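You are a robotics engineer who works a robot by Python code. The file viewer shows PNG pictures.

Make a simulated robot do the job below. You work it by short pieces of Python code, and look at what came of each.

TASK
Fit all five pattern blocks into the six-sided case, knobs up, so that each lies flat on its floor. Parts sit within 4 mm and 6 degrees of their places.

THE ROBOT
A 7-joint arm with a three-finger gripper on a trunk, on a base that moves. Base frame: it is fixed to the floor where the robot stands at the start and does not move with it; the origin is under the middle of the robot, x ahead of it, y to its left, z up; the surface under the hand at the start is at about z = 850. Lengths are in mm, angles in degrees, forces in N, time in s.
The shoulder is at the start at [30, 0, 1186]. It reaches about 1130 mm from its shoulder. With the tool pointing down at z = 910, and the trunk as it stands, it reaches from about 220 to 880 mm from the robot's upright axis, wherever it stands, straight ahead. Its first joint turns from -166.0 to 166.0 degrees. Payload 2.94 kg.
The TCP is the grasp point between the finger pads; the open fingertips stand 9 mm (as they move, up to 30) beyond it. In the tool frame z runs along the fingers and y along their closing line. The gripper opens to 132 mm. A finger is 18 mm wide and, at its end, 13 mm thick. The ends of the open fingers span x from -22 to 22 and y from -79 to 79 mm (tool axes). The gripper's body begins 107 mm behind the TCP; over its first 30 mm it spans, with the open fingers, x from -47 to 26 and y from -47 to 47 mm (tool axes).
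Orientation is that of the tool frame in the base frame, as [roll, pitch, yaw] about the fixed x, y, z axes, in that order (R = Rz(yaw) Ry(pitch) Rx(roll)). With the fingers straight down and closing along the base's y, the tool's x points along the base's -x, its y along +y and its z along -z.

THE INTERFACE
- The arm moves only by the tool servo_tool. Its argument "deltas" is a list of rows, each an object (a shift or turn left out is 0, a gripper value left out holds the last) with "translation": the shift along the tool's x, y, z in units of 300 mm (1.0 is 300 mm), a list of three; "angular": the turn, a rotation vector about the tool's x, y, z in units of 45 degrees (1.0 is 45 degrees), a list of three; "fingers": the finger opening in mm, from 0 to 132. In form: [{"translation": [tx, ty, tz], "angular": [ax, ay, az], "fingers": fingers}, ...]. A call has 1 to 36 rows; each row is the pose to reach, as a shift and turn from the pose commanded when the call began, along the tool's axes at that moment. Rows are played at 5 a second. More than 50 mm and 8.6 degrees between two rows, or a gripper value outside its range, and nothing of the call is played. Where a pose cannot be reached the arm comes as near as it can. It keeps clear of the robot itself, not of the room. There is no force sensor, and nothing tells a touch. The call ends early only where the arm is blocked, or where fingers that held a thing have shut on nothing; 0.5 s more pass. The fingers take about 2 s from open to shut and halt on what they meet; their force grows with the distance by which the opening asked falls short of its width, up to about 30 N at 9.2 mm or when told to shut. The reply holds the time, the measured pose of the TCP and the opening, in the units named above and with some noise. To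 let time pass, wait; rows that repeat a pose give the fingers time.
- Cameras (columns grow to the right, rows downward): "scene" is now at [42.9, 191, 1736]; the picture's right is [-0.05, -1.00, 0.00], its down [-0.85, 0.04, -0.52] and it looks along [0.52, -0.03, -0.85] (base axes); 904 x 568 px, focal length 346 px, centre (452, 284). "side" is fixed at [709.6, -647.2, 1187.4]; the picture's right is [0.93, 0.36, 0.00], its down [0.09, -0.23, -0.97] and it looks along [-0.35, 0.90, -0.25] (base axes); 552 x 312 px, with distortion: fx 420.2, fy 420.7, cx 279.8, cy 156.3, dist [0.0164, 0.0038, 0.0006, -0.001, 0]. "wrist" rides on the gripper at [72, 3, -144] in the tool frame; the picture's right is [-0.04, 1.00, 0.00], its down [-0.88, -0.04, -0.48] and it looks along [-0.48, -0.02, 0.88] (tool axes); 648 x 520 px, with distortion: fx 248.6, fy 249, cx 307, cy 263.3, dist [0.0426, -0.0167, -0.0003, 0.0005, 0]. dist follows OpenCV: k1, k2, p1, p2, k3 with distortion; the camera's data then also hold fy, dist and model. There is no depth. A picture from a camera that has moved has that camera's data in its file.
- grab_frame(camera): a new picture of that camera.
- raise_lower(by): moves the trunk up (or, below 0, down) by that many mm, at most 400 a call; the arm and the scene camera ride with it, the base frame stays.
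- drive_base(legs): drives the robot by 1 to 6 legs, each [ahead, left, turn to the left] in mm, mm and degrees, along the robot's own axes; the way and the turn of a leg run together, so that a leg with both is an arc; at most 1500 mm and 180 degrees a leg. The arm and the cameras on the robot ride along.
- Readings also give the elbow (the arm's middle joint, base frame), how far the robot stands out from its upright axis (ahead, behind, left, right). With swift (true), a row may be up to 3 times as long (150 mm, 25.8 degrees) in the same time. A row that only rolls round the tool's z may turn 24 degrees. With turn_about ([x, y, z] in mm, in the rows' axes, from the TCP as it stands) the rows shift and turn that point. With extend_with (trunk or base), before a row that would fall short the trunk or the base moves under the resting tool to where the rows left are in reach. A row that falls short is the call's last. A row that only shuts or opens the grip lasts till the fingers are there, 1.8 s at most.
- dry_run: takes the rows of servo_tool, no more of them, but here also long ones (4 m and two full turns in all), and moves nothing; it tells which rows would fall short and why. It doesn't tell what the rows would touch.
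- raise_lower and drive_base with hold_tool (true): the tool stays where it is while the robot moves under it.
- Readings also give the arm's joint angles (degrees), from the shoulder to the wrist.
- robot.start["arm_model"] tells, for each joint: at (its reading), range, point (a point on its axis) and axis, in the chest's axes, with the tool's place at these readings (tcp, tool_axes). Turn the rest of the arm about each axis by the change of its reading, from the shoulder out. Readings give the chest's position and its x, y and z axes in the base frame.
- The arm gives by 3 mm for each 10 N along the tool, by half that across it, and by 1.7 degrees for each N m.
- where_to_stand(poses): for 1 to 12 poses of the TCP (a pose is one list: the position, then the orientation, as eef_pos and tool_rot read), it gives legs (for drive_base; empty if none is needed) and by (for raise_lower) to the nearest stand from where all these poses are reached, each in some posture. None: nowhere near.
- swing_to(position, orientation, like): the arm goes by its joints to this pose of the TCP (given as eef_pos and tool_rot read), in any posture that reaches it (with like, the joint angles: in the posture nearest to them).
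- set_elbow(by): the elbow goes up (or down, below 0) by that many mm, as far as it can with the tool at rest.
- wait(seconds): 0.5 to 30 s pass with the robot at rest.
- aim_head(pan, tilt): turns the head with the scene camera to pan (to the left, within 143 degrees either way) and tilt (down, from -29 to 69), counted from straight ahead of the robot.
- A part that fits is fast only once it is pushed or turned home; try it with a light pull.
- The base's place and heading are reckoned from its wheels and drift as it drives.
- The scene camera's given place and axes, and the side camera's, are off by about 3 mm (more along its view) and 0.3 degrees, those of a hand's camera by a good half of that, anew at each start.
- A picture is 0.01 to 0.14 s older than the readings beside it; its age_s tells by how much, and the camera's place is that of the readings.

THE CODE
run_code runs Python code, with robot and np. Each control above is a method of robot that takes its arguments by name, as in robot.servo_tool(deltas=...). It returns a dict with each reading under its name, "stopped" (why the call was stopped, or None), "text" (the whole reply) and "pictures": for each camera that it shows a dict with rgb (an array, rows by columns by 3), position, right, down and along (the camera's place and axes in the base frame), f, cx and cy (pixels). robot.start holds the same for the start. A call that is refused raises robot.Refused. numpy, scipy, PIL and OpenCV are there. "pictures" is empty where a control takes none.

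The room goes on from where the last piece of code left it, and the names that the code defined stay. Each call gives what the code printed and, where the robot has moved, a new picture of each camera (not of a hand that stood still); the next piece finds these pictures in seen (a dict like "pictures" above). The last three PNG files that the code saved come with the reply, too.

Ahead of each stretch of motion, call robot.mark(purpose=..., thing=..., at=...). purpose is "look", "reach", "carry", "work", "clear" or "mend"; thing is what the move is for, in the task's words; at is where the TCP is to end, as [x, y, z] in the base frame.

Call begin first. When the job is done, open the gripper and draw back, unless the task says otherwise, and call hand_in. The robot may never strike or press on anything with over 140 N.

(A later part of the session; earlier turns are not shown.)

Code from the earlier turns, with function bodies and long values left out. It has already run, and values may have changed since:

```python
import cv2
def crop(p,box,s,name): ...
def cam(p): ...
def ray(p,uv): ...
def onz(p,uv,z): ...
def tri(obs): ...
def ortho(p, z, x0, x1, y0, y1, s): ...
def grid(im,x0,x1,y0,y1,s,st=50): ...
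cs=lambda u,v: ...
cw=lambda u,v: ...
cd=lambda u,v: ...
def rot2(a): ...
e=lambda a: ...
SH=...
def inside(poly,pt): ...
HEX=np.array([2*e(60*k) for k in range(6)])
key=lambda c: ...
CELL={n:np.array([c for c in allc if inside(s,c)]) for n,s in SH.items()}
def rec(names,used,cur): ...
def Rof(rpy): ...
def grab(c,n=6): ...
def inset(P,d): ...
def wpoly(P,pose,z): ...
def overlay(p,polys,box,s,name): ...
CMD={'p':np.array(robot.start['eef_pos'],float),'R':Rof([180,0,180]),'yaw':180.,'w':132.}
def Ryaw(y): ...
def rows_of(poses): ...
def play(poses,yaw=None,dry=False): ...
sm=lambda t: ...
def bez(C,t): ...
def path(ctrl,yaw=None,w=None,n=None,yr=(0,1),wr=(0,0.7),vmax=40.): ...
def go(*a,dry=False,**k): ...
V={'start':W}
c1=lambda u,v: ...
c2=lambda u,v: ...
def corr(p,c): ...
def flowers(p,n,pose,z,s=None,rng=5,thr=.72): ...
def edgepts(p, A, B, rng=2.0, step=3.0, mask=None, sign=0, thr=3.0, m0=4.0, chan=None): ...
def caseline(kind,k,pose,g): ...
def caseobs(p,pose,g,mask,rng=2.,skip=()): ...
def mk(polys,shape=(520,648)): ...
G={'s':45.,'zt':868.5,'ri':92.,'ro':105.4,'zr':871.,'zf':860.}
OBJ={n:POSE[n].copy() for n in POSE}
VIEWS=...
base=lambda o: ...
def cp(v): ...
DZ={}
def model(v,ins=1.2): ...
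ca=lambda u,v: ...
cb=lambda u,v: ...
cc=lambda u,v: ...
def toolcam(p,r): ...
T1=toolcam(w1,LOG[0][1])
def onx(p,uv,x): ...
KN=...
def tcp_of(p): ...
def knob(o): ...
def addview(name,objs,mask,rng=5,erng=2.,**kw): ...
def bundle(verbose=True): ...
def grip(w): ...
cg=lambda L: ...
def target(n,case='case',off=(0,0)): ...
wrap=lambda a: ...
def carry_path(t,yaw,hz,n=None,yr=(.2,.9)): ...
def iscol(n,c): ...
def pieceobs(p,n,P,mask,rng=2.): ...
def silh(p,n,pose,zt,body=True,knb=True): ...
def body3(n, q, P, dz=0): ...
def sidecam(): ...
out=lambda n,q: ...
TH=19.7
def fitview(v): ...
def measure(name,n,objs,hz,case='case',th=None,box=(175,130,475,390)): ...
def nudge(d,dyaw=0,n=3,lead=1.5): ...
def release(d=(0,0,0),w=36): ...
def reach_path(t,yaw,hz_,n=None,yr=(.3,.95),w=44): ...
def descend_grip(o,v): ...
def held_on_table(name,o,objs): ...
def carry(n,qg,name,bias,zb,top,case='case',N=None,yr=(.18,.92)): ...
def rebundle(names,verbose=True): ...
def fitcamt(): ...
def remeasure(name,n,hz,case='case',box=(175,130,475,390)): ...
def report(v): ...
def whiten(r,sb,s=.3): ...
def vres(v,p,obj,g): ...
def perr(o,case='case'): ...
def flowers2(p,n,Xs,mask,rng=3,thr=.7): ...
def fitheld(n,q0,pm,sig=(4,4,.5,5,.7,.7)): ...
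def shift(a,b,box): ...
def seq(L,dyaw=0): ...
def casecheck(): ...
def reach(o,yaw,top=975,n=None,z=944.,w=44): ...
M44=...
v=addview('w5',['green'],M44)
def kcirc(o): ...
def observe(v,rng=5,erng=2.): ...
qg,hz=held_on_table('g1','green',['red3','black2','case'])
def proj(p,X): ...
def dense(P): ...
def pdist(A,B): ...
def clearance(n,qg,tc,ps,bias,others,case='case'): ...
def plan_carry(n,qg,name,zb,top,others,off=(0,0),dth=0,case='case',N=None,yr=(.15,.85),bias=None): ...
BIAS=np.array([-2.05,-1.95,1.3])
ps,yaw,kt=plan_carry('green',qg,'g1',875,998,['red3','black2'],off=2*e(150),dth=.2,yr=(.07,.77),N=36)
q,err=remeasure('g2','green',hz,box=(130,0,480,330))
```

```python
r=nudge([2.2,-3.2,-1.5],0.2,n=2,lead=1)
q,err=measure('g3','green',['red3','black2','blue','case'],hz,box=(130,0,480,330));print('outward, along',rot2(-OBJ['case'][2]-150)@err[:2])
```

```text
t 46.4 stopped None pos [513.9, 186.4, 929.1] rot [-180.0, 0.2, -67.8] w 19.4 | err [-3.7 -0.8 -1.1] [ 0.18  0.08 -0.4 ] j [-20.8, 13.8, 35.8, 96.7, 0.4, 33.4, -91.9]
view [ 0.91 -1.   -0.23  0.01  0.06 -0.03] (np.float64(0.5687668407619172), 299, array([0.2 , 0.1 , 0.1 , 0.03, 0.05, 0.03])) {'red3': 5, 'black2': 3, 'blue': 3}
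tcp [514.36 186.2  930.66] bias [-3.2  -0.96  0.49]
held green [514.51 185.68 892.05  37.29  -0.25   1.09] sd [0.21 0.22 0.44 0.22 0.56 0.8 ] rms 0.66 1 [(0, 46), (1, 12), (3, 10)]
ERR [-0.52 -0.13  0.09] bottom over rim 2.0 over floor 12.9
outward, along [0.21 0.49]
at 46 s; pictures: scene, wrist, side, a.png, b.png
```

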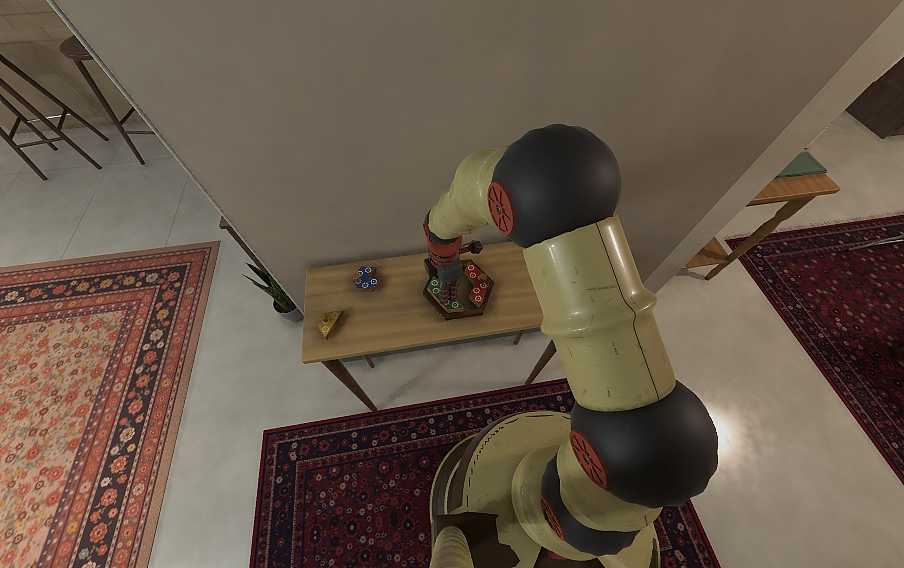

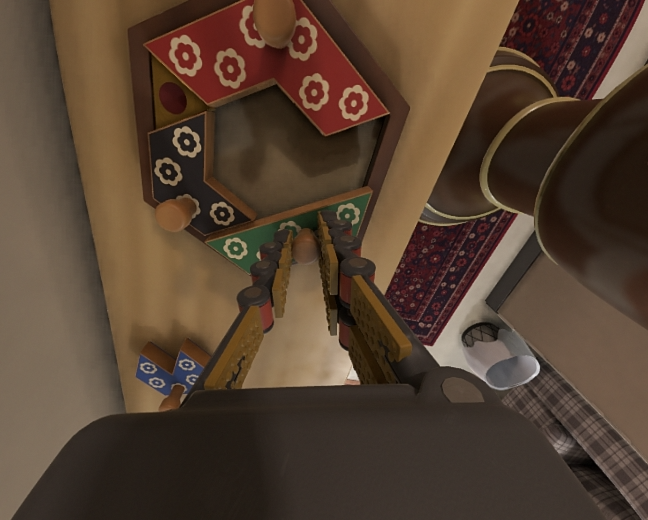

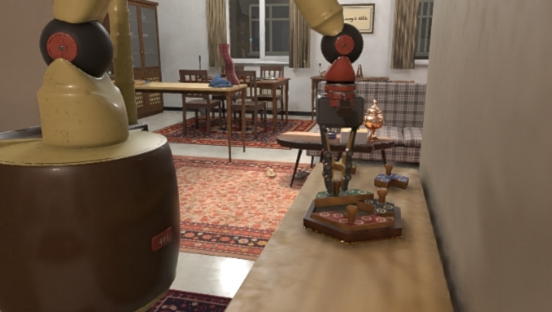

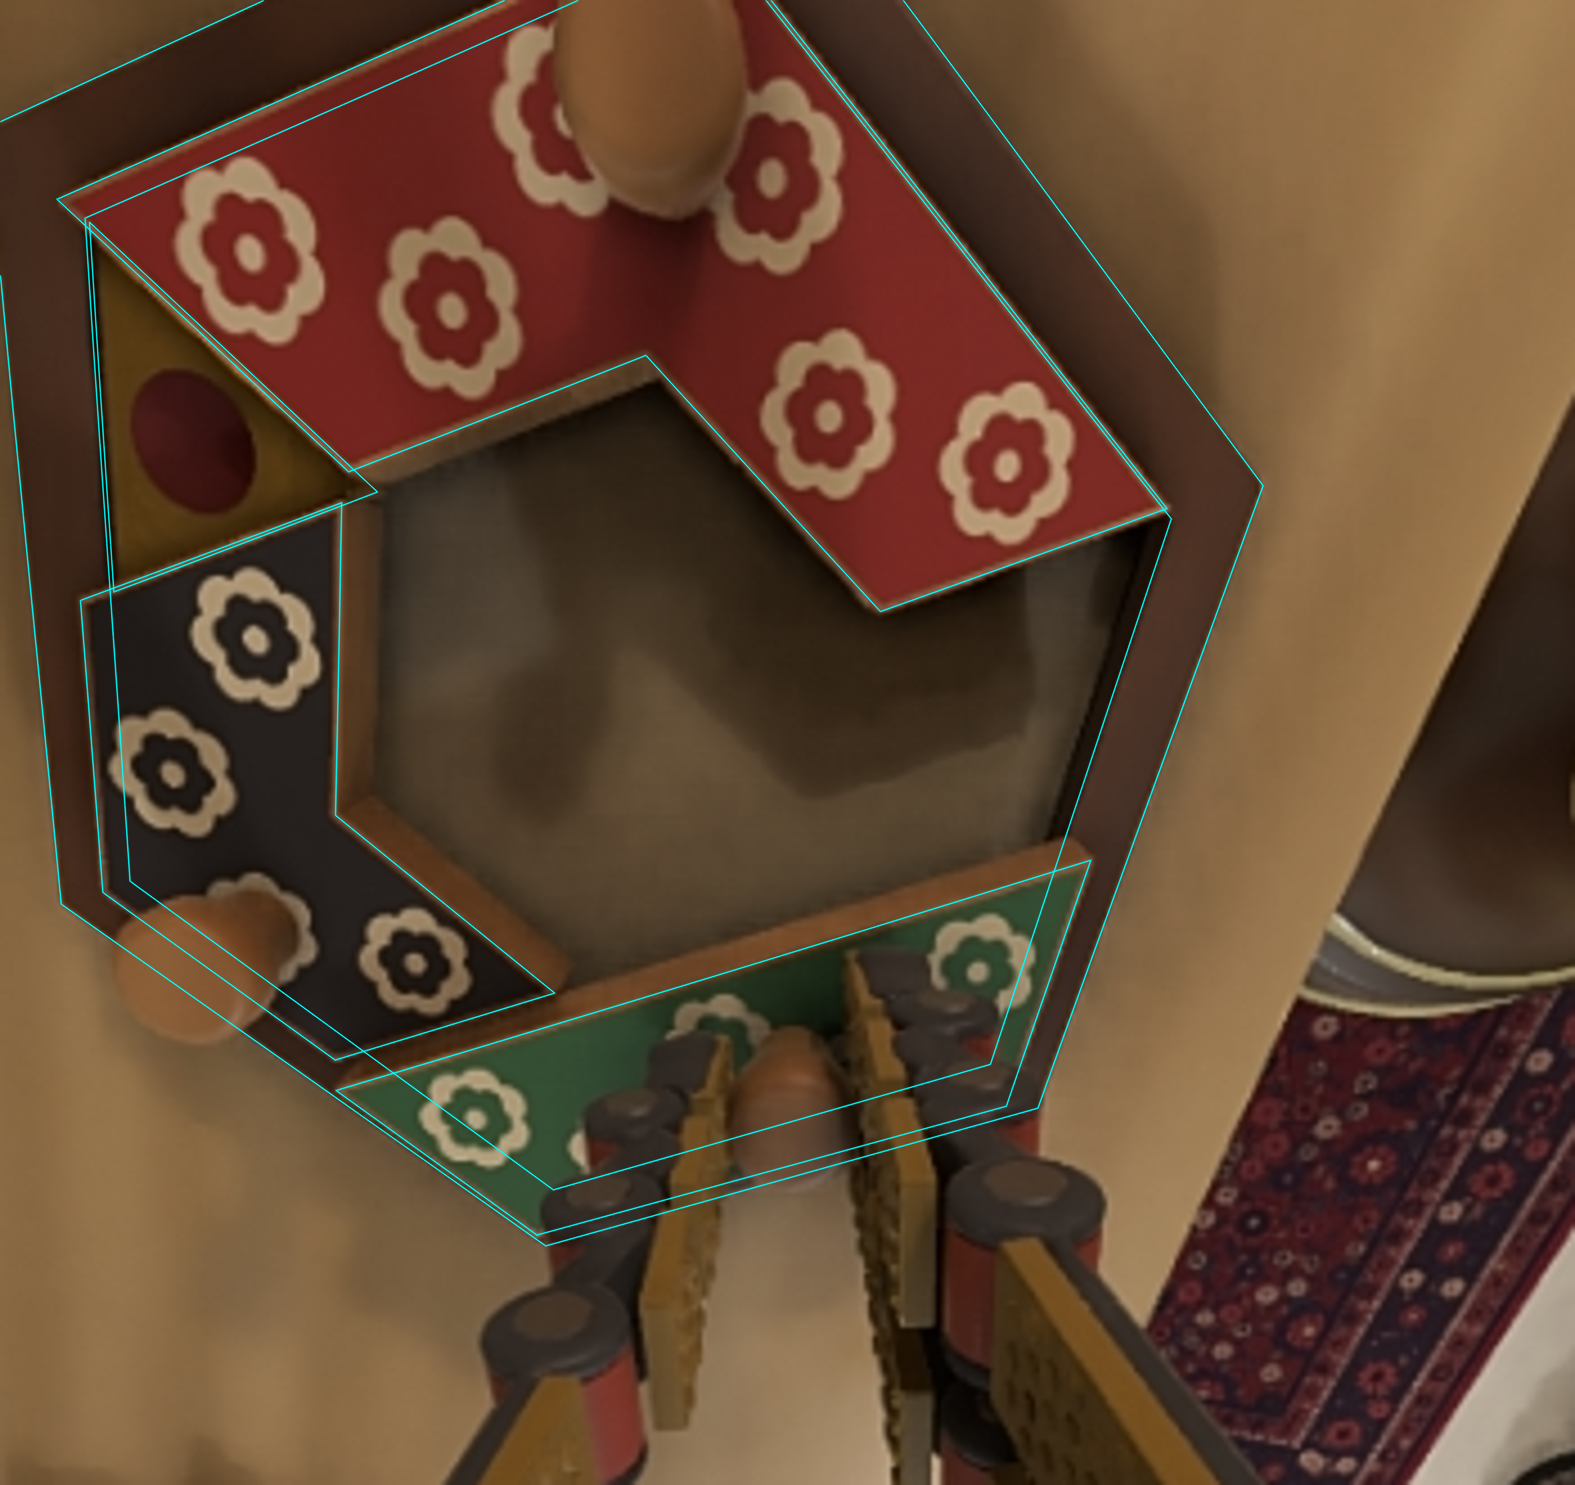

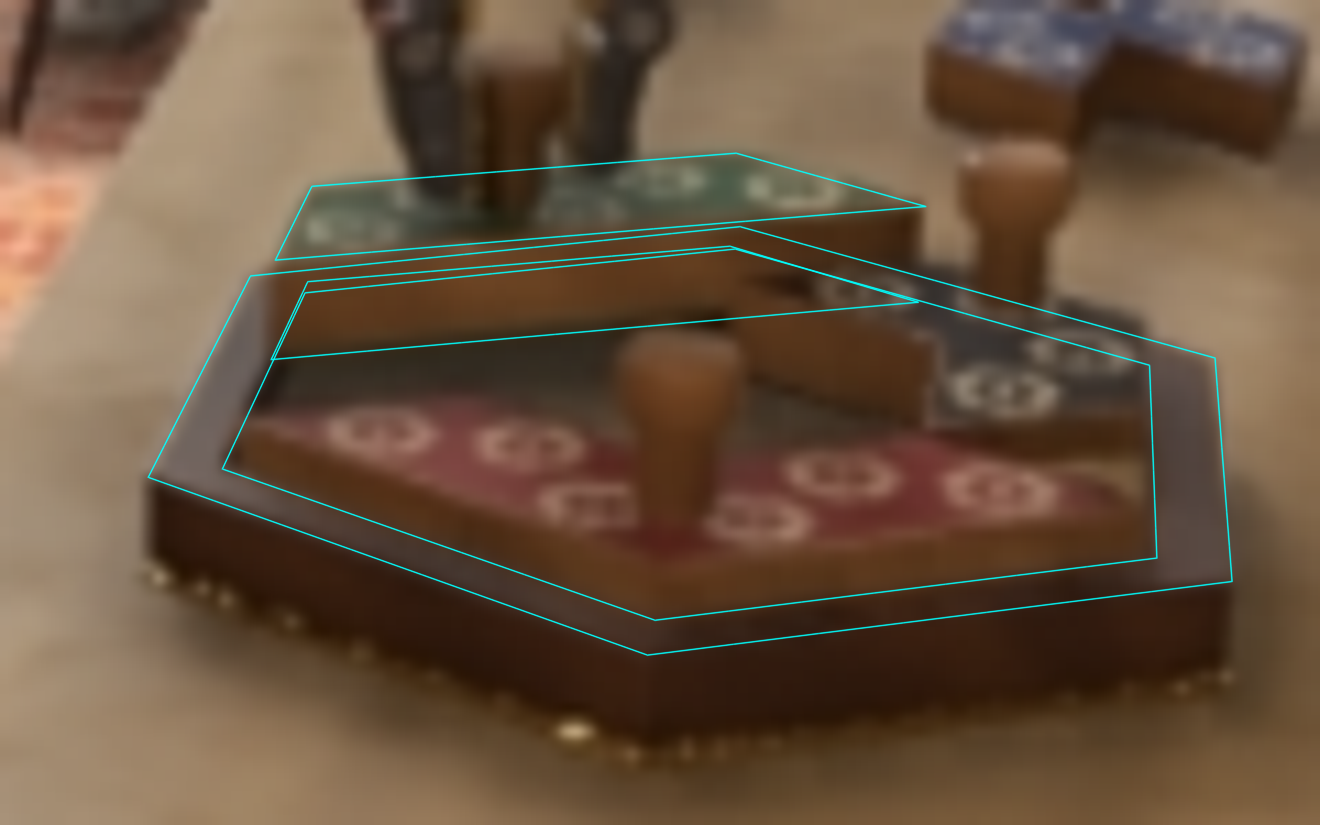

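```python
r=seq([(1.0,-.3,-.5),(1.0,-.3,-3.5),(1.0,-.3,-7.5),(.4,.5,-10.5),(0,1.0,-11.6)])
q,err=measure('g4','green',['red3','black2','blue','case'],hz,box=(130,0,480,330));print('outward, along',rot2(-OBJ['case'][2]-150)@err[:2],'top over seated',q[2]-G['zt']-G['dz']);dn=casecheck()
```

```text
t 47.7 stopped None pos [516.1, 187.6, 917.6] rot [-179.9, 0.1, -67.8] w 19.4 | err [-1.5 -0.6 -1. ] [ 0.13 -0.05 -0.4 ] j [-20.9, 14.8, 36.4, 96.3, 0.2, 32.2, -91.6]
view [-0.67 -1.03  0.12  0.   -0.02  0.05] (np.float64(0.4932946167166696), 306, array([0.17, 0.09, 0.09, 0.03, 0.04, 0.03])) {'red3': 5, 'black2': 3, 'blue': 3}
tcp [515.07 187.4  919.03] bias [-2.49 -0.75  0.46]
held green [515.35 186.79 880.42  37.3   -0.62   0.69] sd [0.19 0.22 0.42 0.21 0.63 0.67] rms 0.61 1 [(0, 47), (1, 12), (3, 10)]
ERR [0.32 0.98 0.1 ] bottom over rim -9.6 over floor 1.3
outward, along [ 0.58 -0.85] top over seated 0.6086735934462926
case shift in side picture (0.998, array([-0.03, -0.06], dtype=float32)) (0.997, array([-0.03,  0.03], dtype=float32))
at 48 s; pictures: scene, wrist, side, a.png, b.png
```

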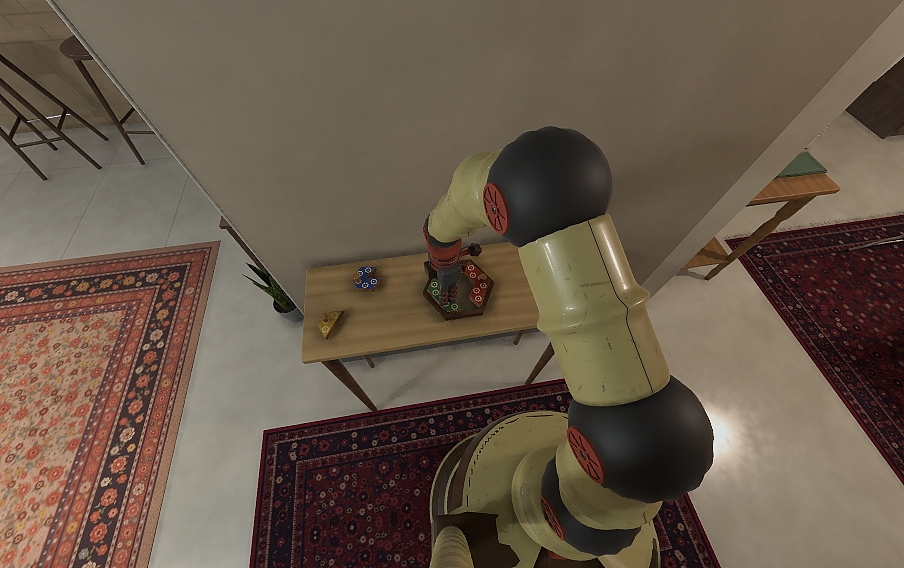

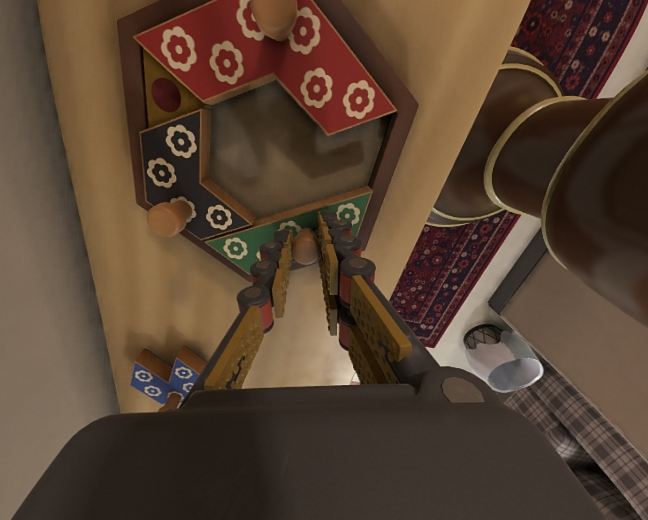

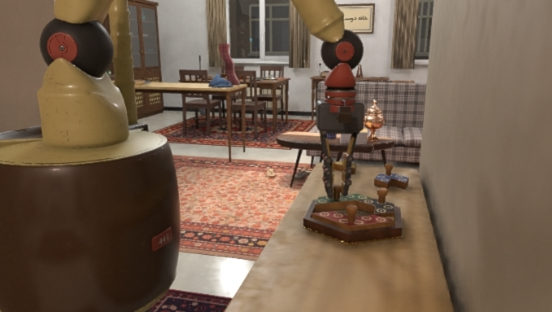

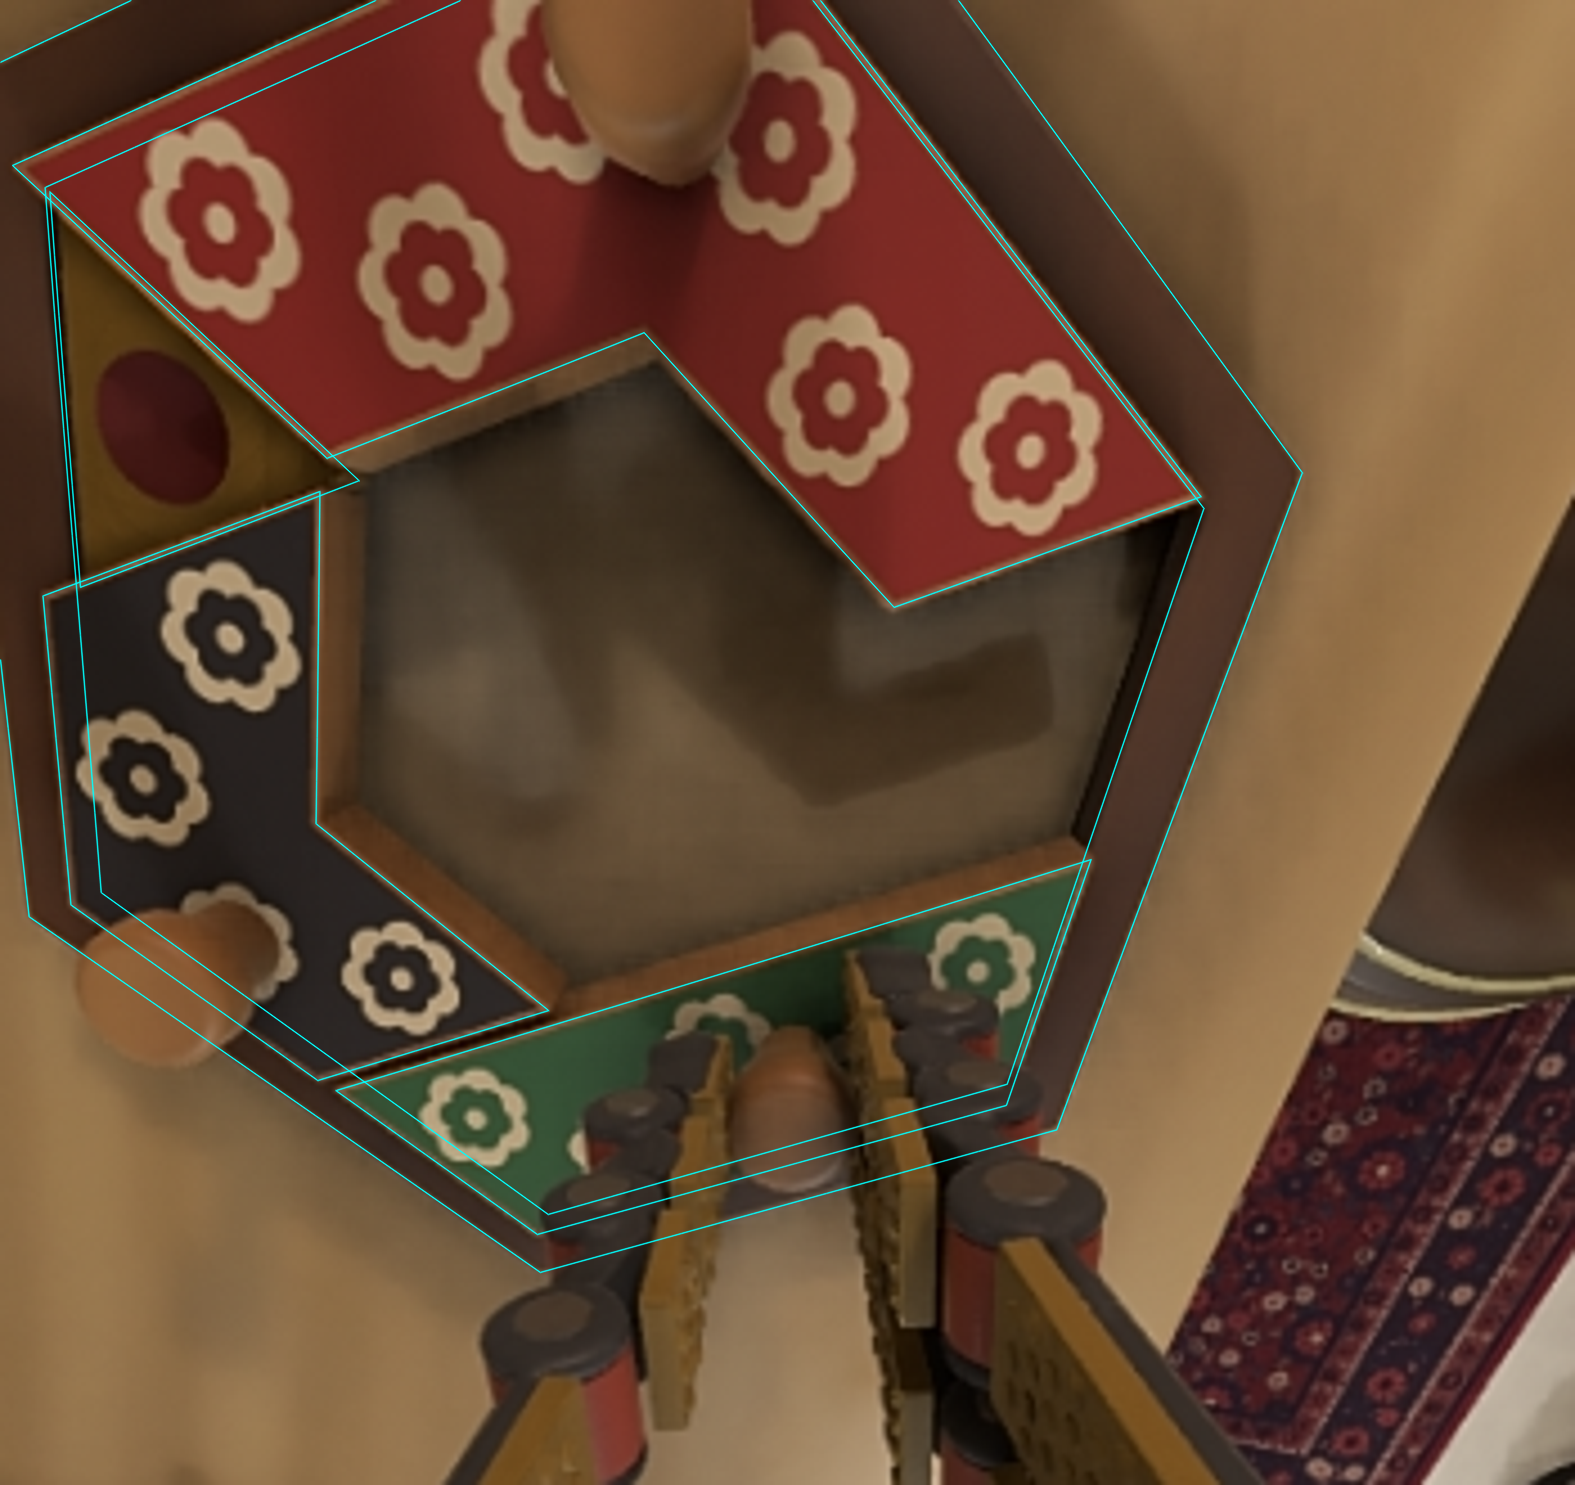

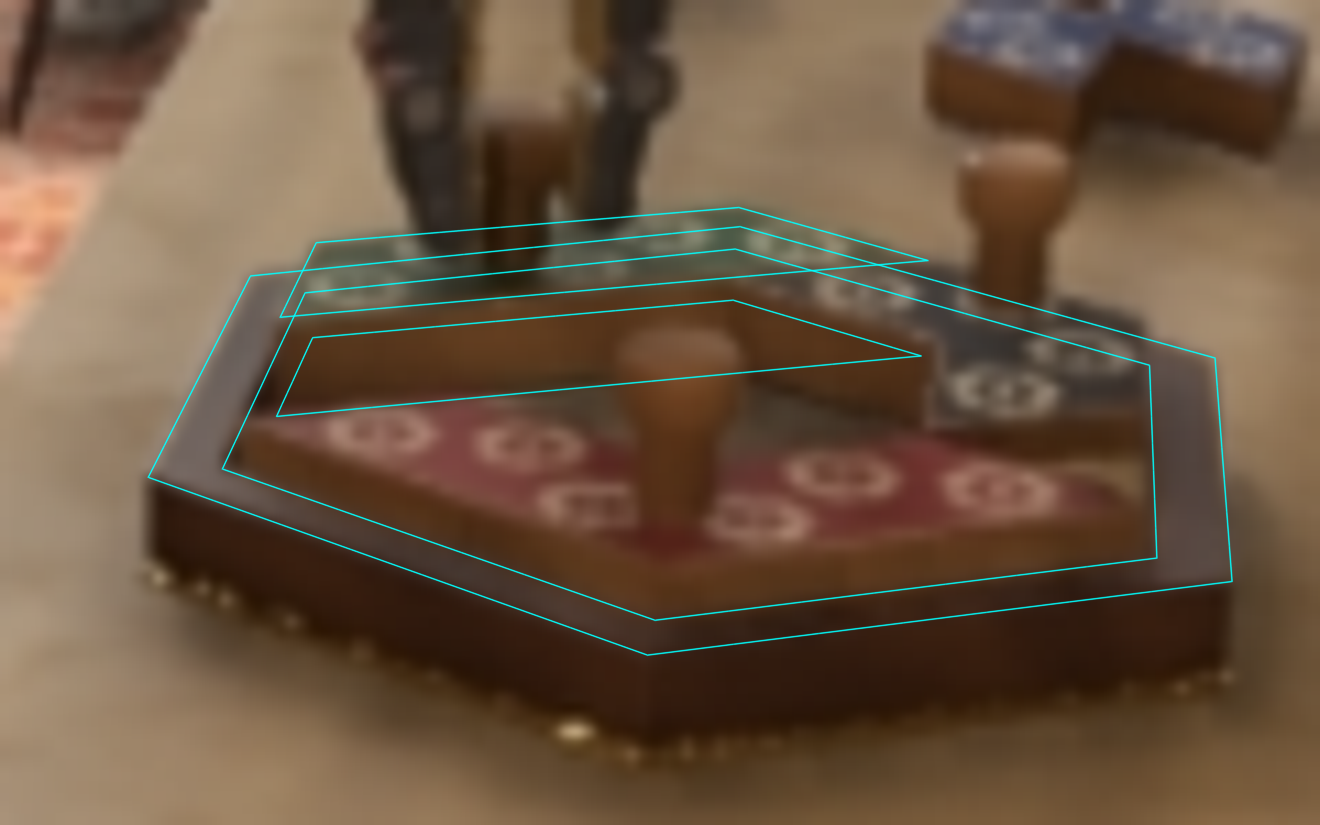

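```python
print('knuckle',onx(T1,cb(495,350),22),onx(T1,cb(340,250),22),onx(T1,cc(1163,170),9))
r=seq([(-1.1,.6,-.2),(-1.1,.6,-1.2)])
robot.mark(purpose='clear',thing='green pattern block',at=[515,187,965])
r=release()
r=reach('blue',263,top=972,n=19)
OBJ['green2']=target('green')+np.array([-.6,1.2,0]);DZ['green2']=G['dz']
v=addview('w6',['blue','yellow'],M44);print(fitview(v),v['c'],{o:len(F) for o,F in v['fl'].items()});report(v)
print(tcp_of(cp(v))[0]-CMD['p'],knob('blue'))
overlay(cp(v),model(v,.65)+[kcirc('blue'),kcirc('yellow')],(220,130,560,360),4.5,'a.png')
```

```text
knuckle [22.   42.01 -1.36] [22.   35.39 25.56] [  9.   -45.05  -0.85]
t 48.3 stopped None pos [515.6, 186.9, 917.6] rot [-179.8, 0.1, -67.7] w 19.4 | err [-0.9 -1.9  0.2] [ 0.17 -0.15 -0.3 ] j [-21.0, 14.7, 36.5, 96.4, 0.2, 32.0, -91.6]
t 49.2 stopped None pos [515.3, 186.7, 917.1] rot [-179.9, 0.0, -67.7] w 35.5 | err [-1.2 -2.1 -0.3] [ 0.04 -0.09 -0.3 ] j [-21.0, 14.8, 36.5, 96.4, 0.2, 32.0, -91.5]
19 every row is in reach
t 53.9 stopped None pos [591.9, 441.5, 940.3] rot [180.0, 0.2, -96.9] w 43.8 | err [-2.3 -0.9 -2.4] [ 0.2  -0.02  0.1 ] j [-38.1, 38.4, 23.3, 66.2, 0.2, 51.8, -45.2]
(np.float64(0.48147658072065797), 116, array([0.27, 0.36, 0.17, 0.09, 0.06, 0.03])) [ 0.5  -0.67  0.24 -0.06  0.05  0.03] {'blue': 4, 'yellow': 2}
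blue1 [-0.06 -0.02] | blue2 [-0.07 -0.02] | blue3 [0.01 0.05] | blue4 [-0.01  0.02] | yellow0 [0.04 0.02] | yellow2 [0.05 0.01]
[-2.95 -1.25  0.17] [592.19 440.49]
at 54 s; pictures: scene, wrist, side, a.png
```

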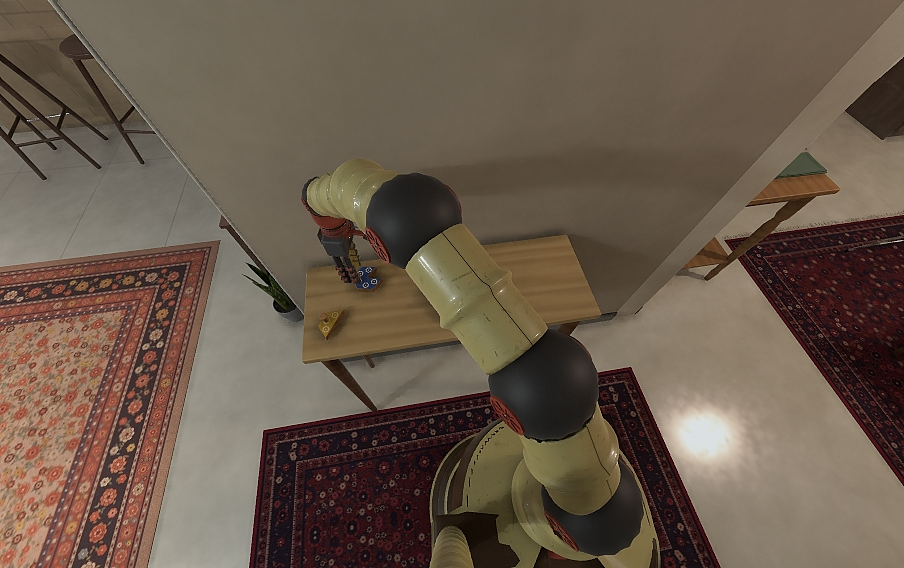

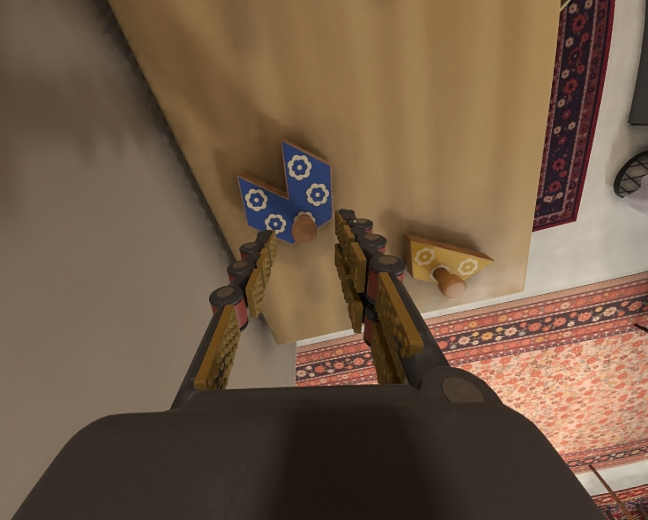

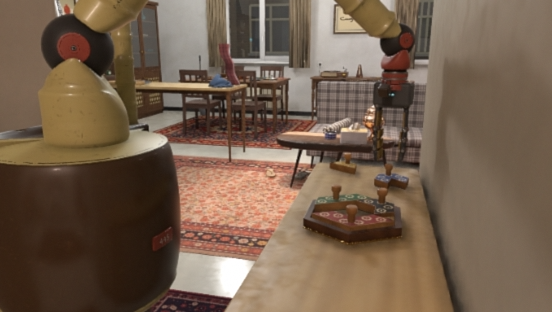

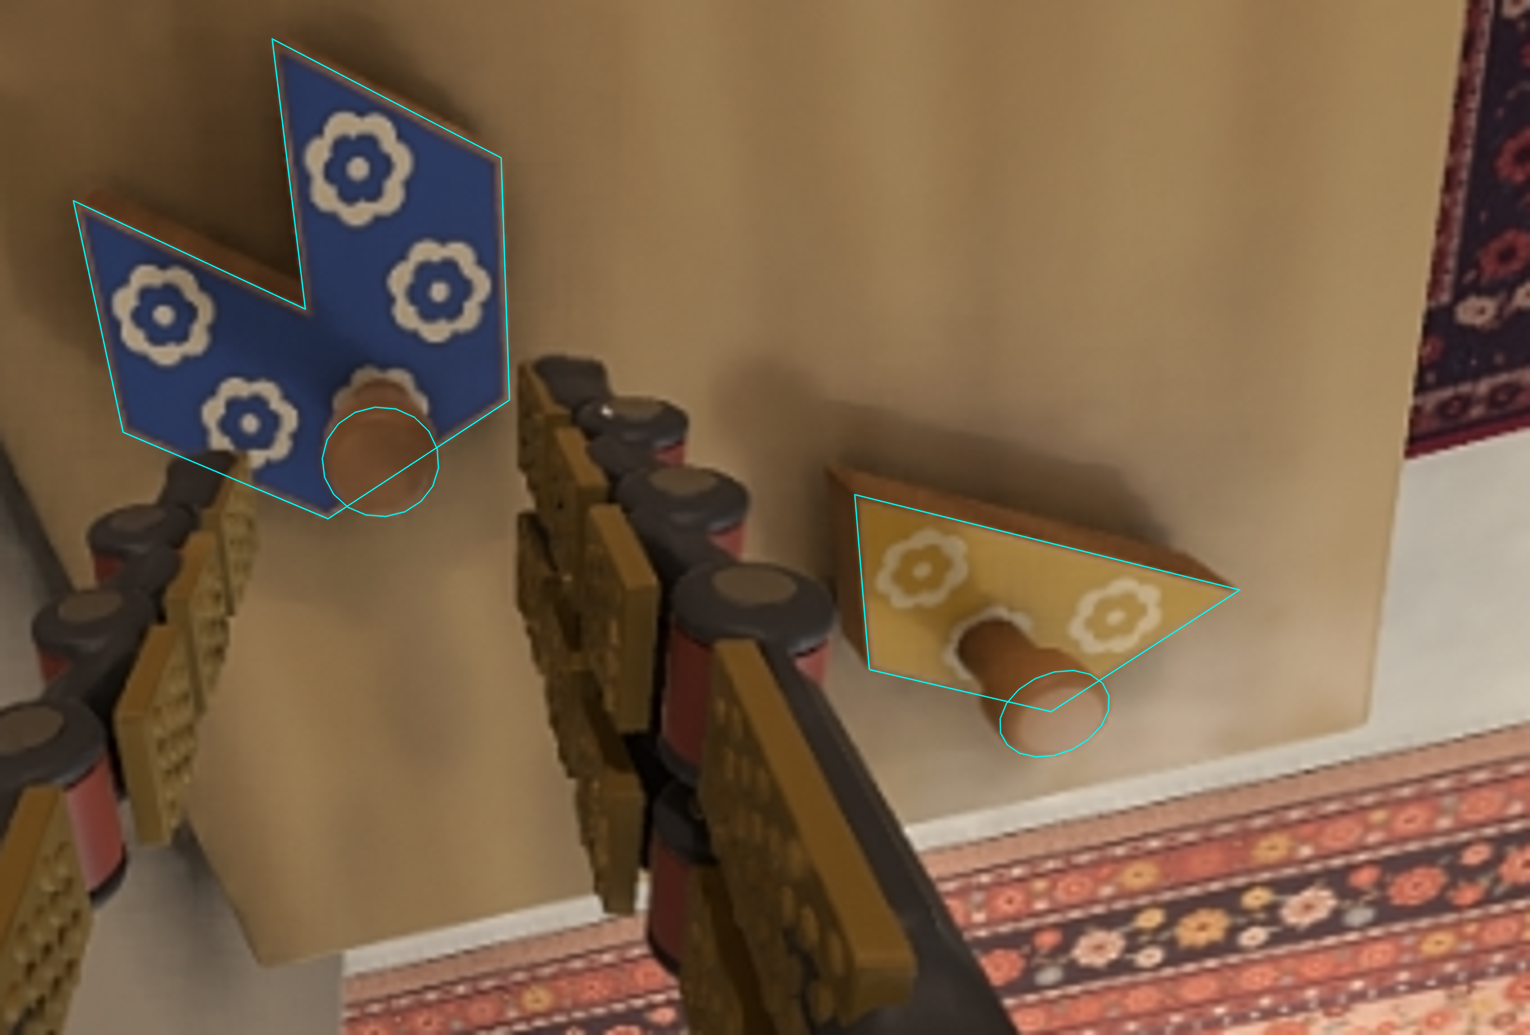

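```python
r=descend_grip('blue',v)
qg,hz=held_on_table('b1','blue',['yellow'])
def carry_path(t,yaw,top,n=None,yr=(.1,.7),xr=(.12,.74)):
    a=CMD['p'].copy();y0=CMD['yaw'];N=n;ts=np.arange(1,N+1)/N
    def tr(u,k=.25):
        u=np.clip(u,0,1);return np.where(u<k,u*u/(2*k),np.where(u>1-k,1-k-(1-u)**2/(2*k),u-k/2))/(1-k)
    s=sm((ts-xr[0])/(xr[1]-xr[0]));Y=y0+(yaw-y0)*tr((ts-yr[0])/(yr[1]-yr[0]))
    z=a[2]+(top-a[2])*sm(ts/.36)+(t[2]-top)*sm((ts-.6)/.4)
    return [(np.r_[a[:2]+(t[:2]-a[:2])*s[i],z[i]],Ryaw(Y[i]),None) for i in range(N)],yaw
BIAS=np.array([-2.3,-2.2,1.2])
ps,yaw,kt=plan_carry('blue',qg,'b1',884.5,990,['red3','black2','green2','yellow'],off=(.1,.6),N=28,yr=(.1,.73))
```

```text
move [  0.9   -0.7  -33.93]
t 56.7 stopped None pos [594.1, 440.0, 906.9] rot [179.7, 0.0, -96.9] w 19.7 | err [-1.  -1.7 -1.9] [0.04 0.3  0.1 ] j [-37.9, 41.1, 24.1, 65.1, 0.2, 49.7, -45.3]
view [ 0.57 -0.14  1.04 -0.02  0.04 -0.  ] (np.float64(0.5783377983002405), 29, array([0.37, 0.38, 0.59, 0.09, 0.09, 0.08])) tcp [593.3  441.31 908.51] bias [-1.84 -0.43 -0.26]
held blue [592.8  440.65 869.85 -35.07   0.11   0.34] sd [0.09 0.08 0.26 0.11 0.39 0.36] rms 0.31 2 [(0, 14), (1, 14), (2, 4), (4, 8), (5, 13), (6, 16)]
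before [592.19 440.49] -34.55481213487236 hz 38.65701225834857
28 yaw 155.26959139952373 [587.26 148.58 942.86] every row is in reach
912:76.6yellow 918:76.6yellow 927:76.6yellow 938:76.9yellow 950:79.1yellow 962:83.8yellow 973:91.5yellow 982:74.8rim 989:59.9rim 991:53.0green2 991:47.4black2K 991:31.4black2K 991:23.0black2K 991:23.0black2K 991:23.0black2K 991:23.0black2K 991:23.0black2K 990:21.5black2K 986:18.2black2K 982:13.5green2K 976:11.0green2K 970:11.0green2K 963:11.0green2K 957:11.0green2K 951:11.0green2K 947:8.8black2 944:5.8black2 943:4.7black2
at 57 s; pictures: scene, wrist, side, a.png
```

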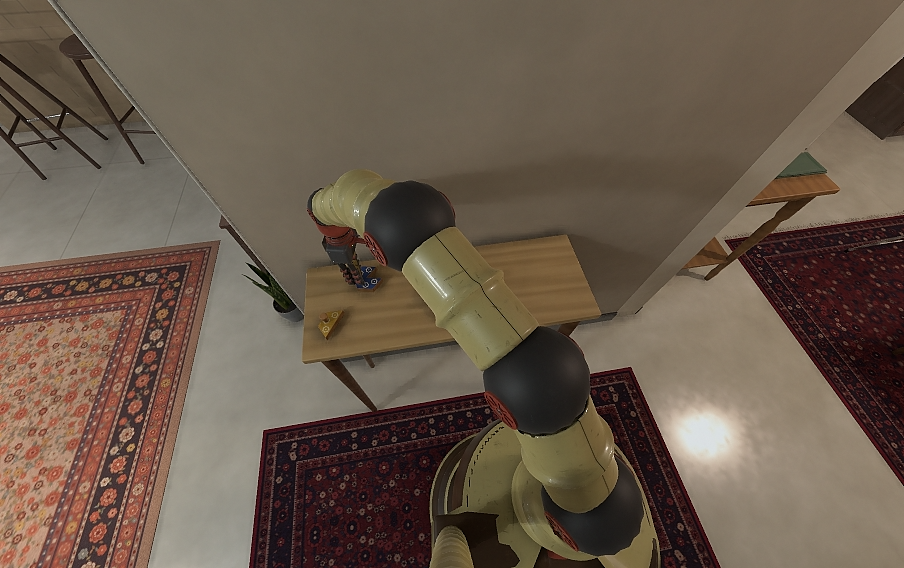

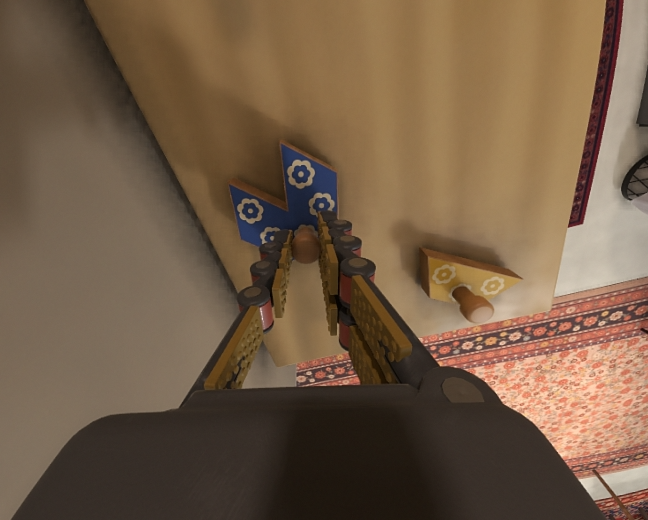

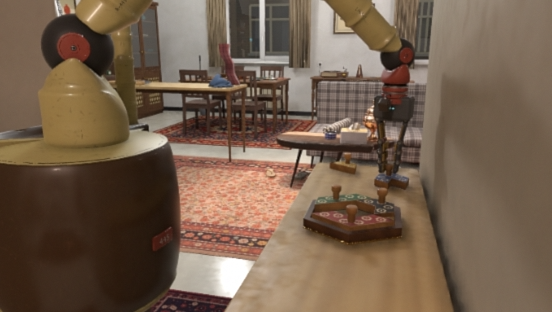

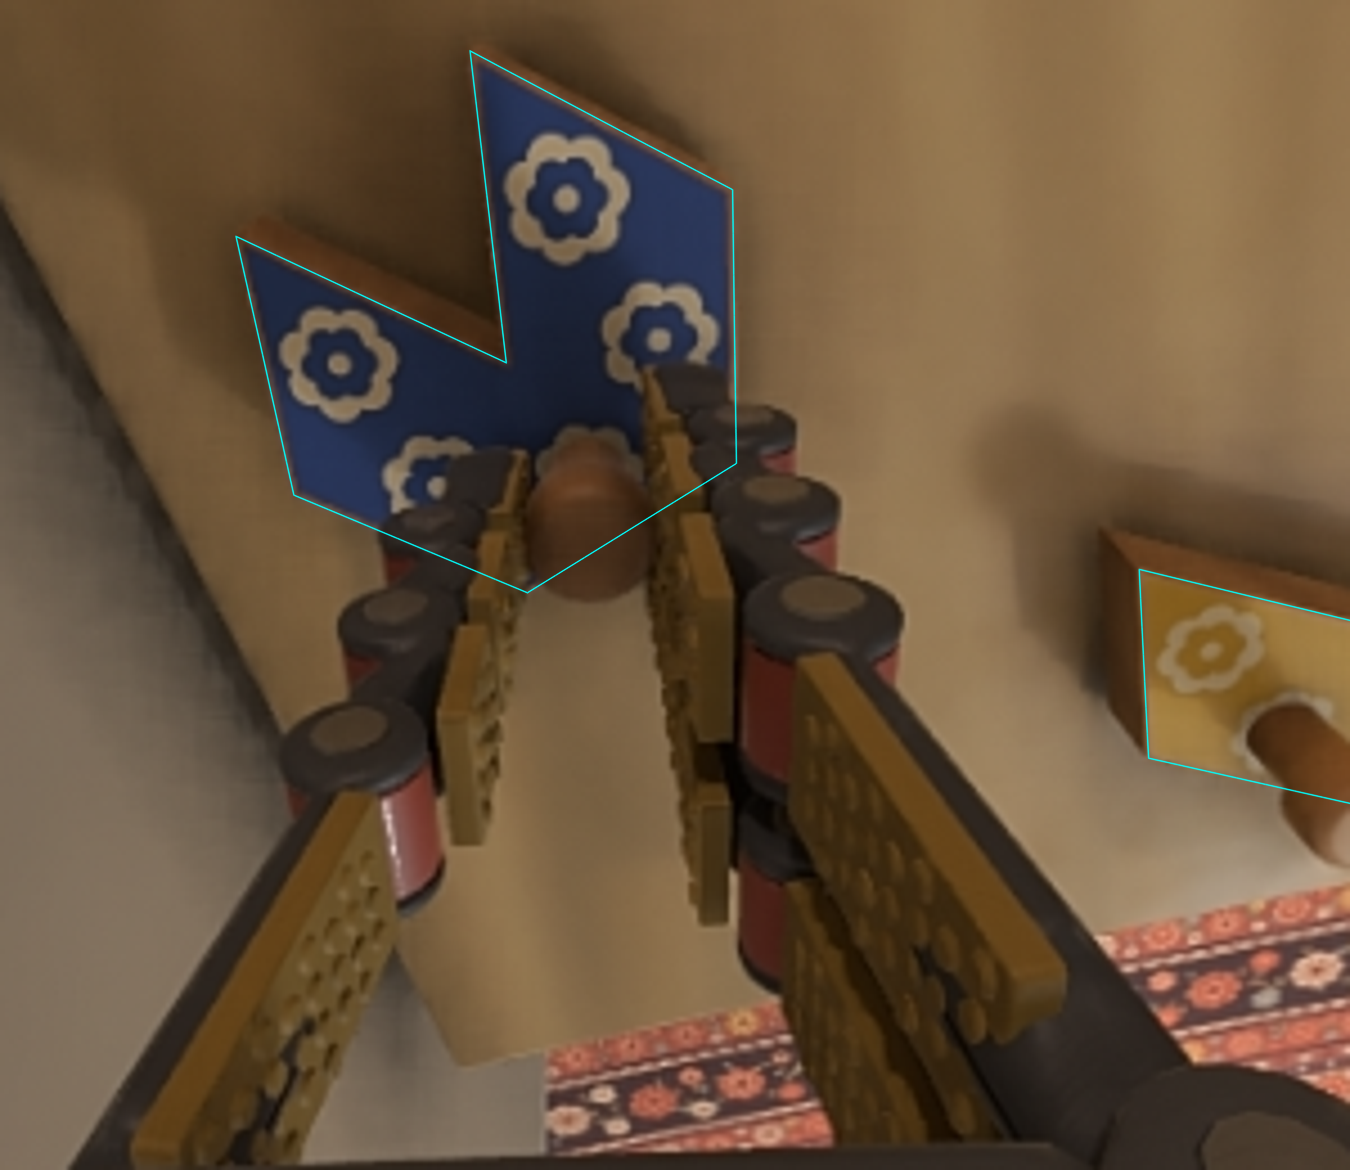

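```python
robot.mark(purpose='carry',thing='blue pattern block',at=[kt[0],kt[1],918.])
r=play(ps,yaw)
q,err=measure('b2','blue',['red3','black2','green2','yellow','case'],hz,box=(110,30,460,360))
VIEWS['b2']=V['b2'];VIEWS['g4']=V['g4'];rebundle(['b2']);print(perr('red3'),perr('black2'),perr('green2'));report(V['b2'])
q,err=remeasure('b2','blue',hz,box=(110,30,460,360))
def gaps(n,q,others,case='case'):
    P=body3(n,q,inset(SH[n]*46,.65),-TH)[:,:2];g={}
    for o in others: g[o]=pdist(P,wpoly(inset(SH[base(o)]*46,.65),OBJ[o],0)[:,:2])
    Hx=wpoly(HEX/2*G['ri'],OBJ[case],0)[:,:2]
    g['wall']=min(cv2.pointPolygonTest((Hx-Hx[0]).astype(np.float32),tuple(map(float,a-Hx[0])),True) for a in P)
    return g
from scipy.optimize import minimize
def best(n,q,others,x0):
    f=lambda d:-min(gaps(n,q+np.r_[d[0],d[1],0,d[2],0,0],others).values())
    x0=np.array(x0,float);so=minimize(f,x0,method='Nelder-Mead',options=dict(initial_simplex=x0+np.r_[np.zeros((1,3)),np.eye(3)],xatol=.02,fatol=.005))
    print('gaps now',{k:round(x,2) for k,x in gaps(n,q,others).items()},'best move',so.x,'gap',-so.fun);return so.x
OT=['red3','black2','green2'];d=best('blue',q,OT,-err)
```

```text
t 62.6 stopped None pos [588.2, 148.6, 941.6] rot [179.9, 0.2, 155.2] w 19.7 | err [-1.4 -2.2 -0.1] [ 0.01 -0.22 -0.07] j [-14.9, 19.4, 32.9, 88.4, -0.2, 38.9, 39.9]
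view [ 1.16  0.12 -2.26 -0.08  0.12  0.03] (np.float64(0.6218327860812056), 343, array([0.26, 0.23, 0.12, 0.06, 0.06, 0.03])) {'red3': 3, 'black2': 1, 'green2': 3}
tcp [588.11 148.2  942.86] bias [-1.44 -2.58  1.2 ]
held blue [587.55 148.55 904.09 216.96   0.35   0.08] sd [0.08 0.11 0.38 0.11 0.44 0.47] rms 0.35 2 [(0, 15), (1, 14), (2, 4), (4, 8), (5, 14), (6, 16)]
ERR [ 1.08 -0.19 -0.24] bottom over rim 14.0 over floor 25.0
{'s': 46.01, 'zt': 869.77, 'ri': 92.65, 'ro': 106.49, 'zr': 870.24, 'zf': 859.19, 'ci': 1.78, 'dz': 9.9}
{'green': [543.22, -109.71, -120.01], 'yellow': [456.57, 492.63, -24.18], 'black': [668.94, -38.15, 65.25], 'blue': [603.72, 416.64, -34.59], 'red': [502.66, 341.61, 186.66], 'red1': [528.56, 408.07, 190.07], 'case': [560.15, 145.36, -22.8], 'red2': [566.74, 99.82, 277.65], 'red3': [567.03, 99.36, 277.12], 'black2': [597.86, 173.99, 276.95], 'green2': [511.13, 209.76, 37.15]}
[ 0.48 -0.77 -1.58 -0.04 -0.19 -0.16]
b2 [ 0.59 -0.07 -2.02 -0.02  0.03 -0.  ] {'red3': 3, 'black2': 1, 'green2': 3} 344 rms 0.55
g4 [-0.56 -0.84  0.28 -0.01  0.01  0.04] {'red3': 5, 'black2': 3, 'blue': 3} 300 rms 0.56
[ 1.08 -0.35 -0.08] [ 1.16  0.77 -0.25] [-0.86  0.91 -0.05]
ot0 n12 0.10±0.07 | ot1 n26 0.36±0.07 | ot2 n33 -0.78±0.14 | it3 n14 0.84±0.05 | ib3 n9 -1.02±0.07 | ot3 n33 0.20±0.07 | ot4 n32 -0.44±0.21 | ot5 n8 -0.03±0.08 | red32 [-0.27 -0.1 ] | red33 [ 0. -0.] | red35 [-0.09  0.07] | black21 [ 0.1  -0.04] | green20 [-0.02 -0.03] | green23 [0.07 0.07] | green24 [-0.02  0.04]
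held blue [587.4  148.32 903.76 216.96   0.42  -0.01] sd [0.08 0.11 0.39 0.11 0.45 0.47] rms 0.35 2 [(0, 15), (1, 14), (2, 4), (4, 8), (5, 14), (6, 16)]
ERR [ 0.9  -0.37 -0.24] bottom over rim 13.8 top over seated 24.1
gaps now {'red3': 1.35, 'black2': 1.48, 'green2': 3.12, 'wall': 40.09} best move [-0.82  0.89  0.07] gap 1.837000447415712
at 63 s; pictures: scene, wrist, side, a.png, b.png
```

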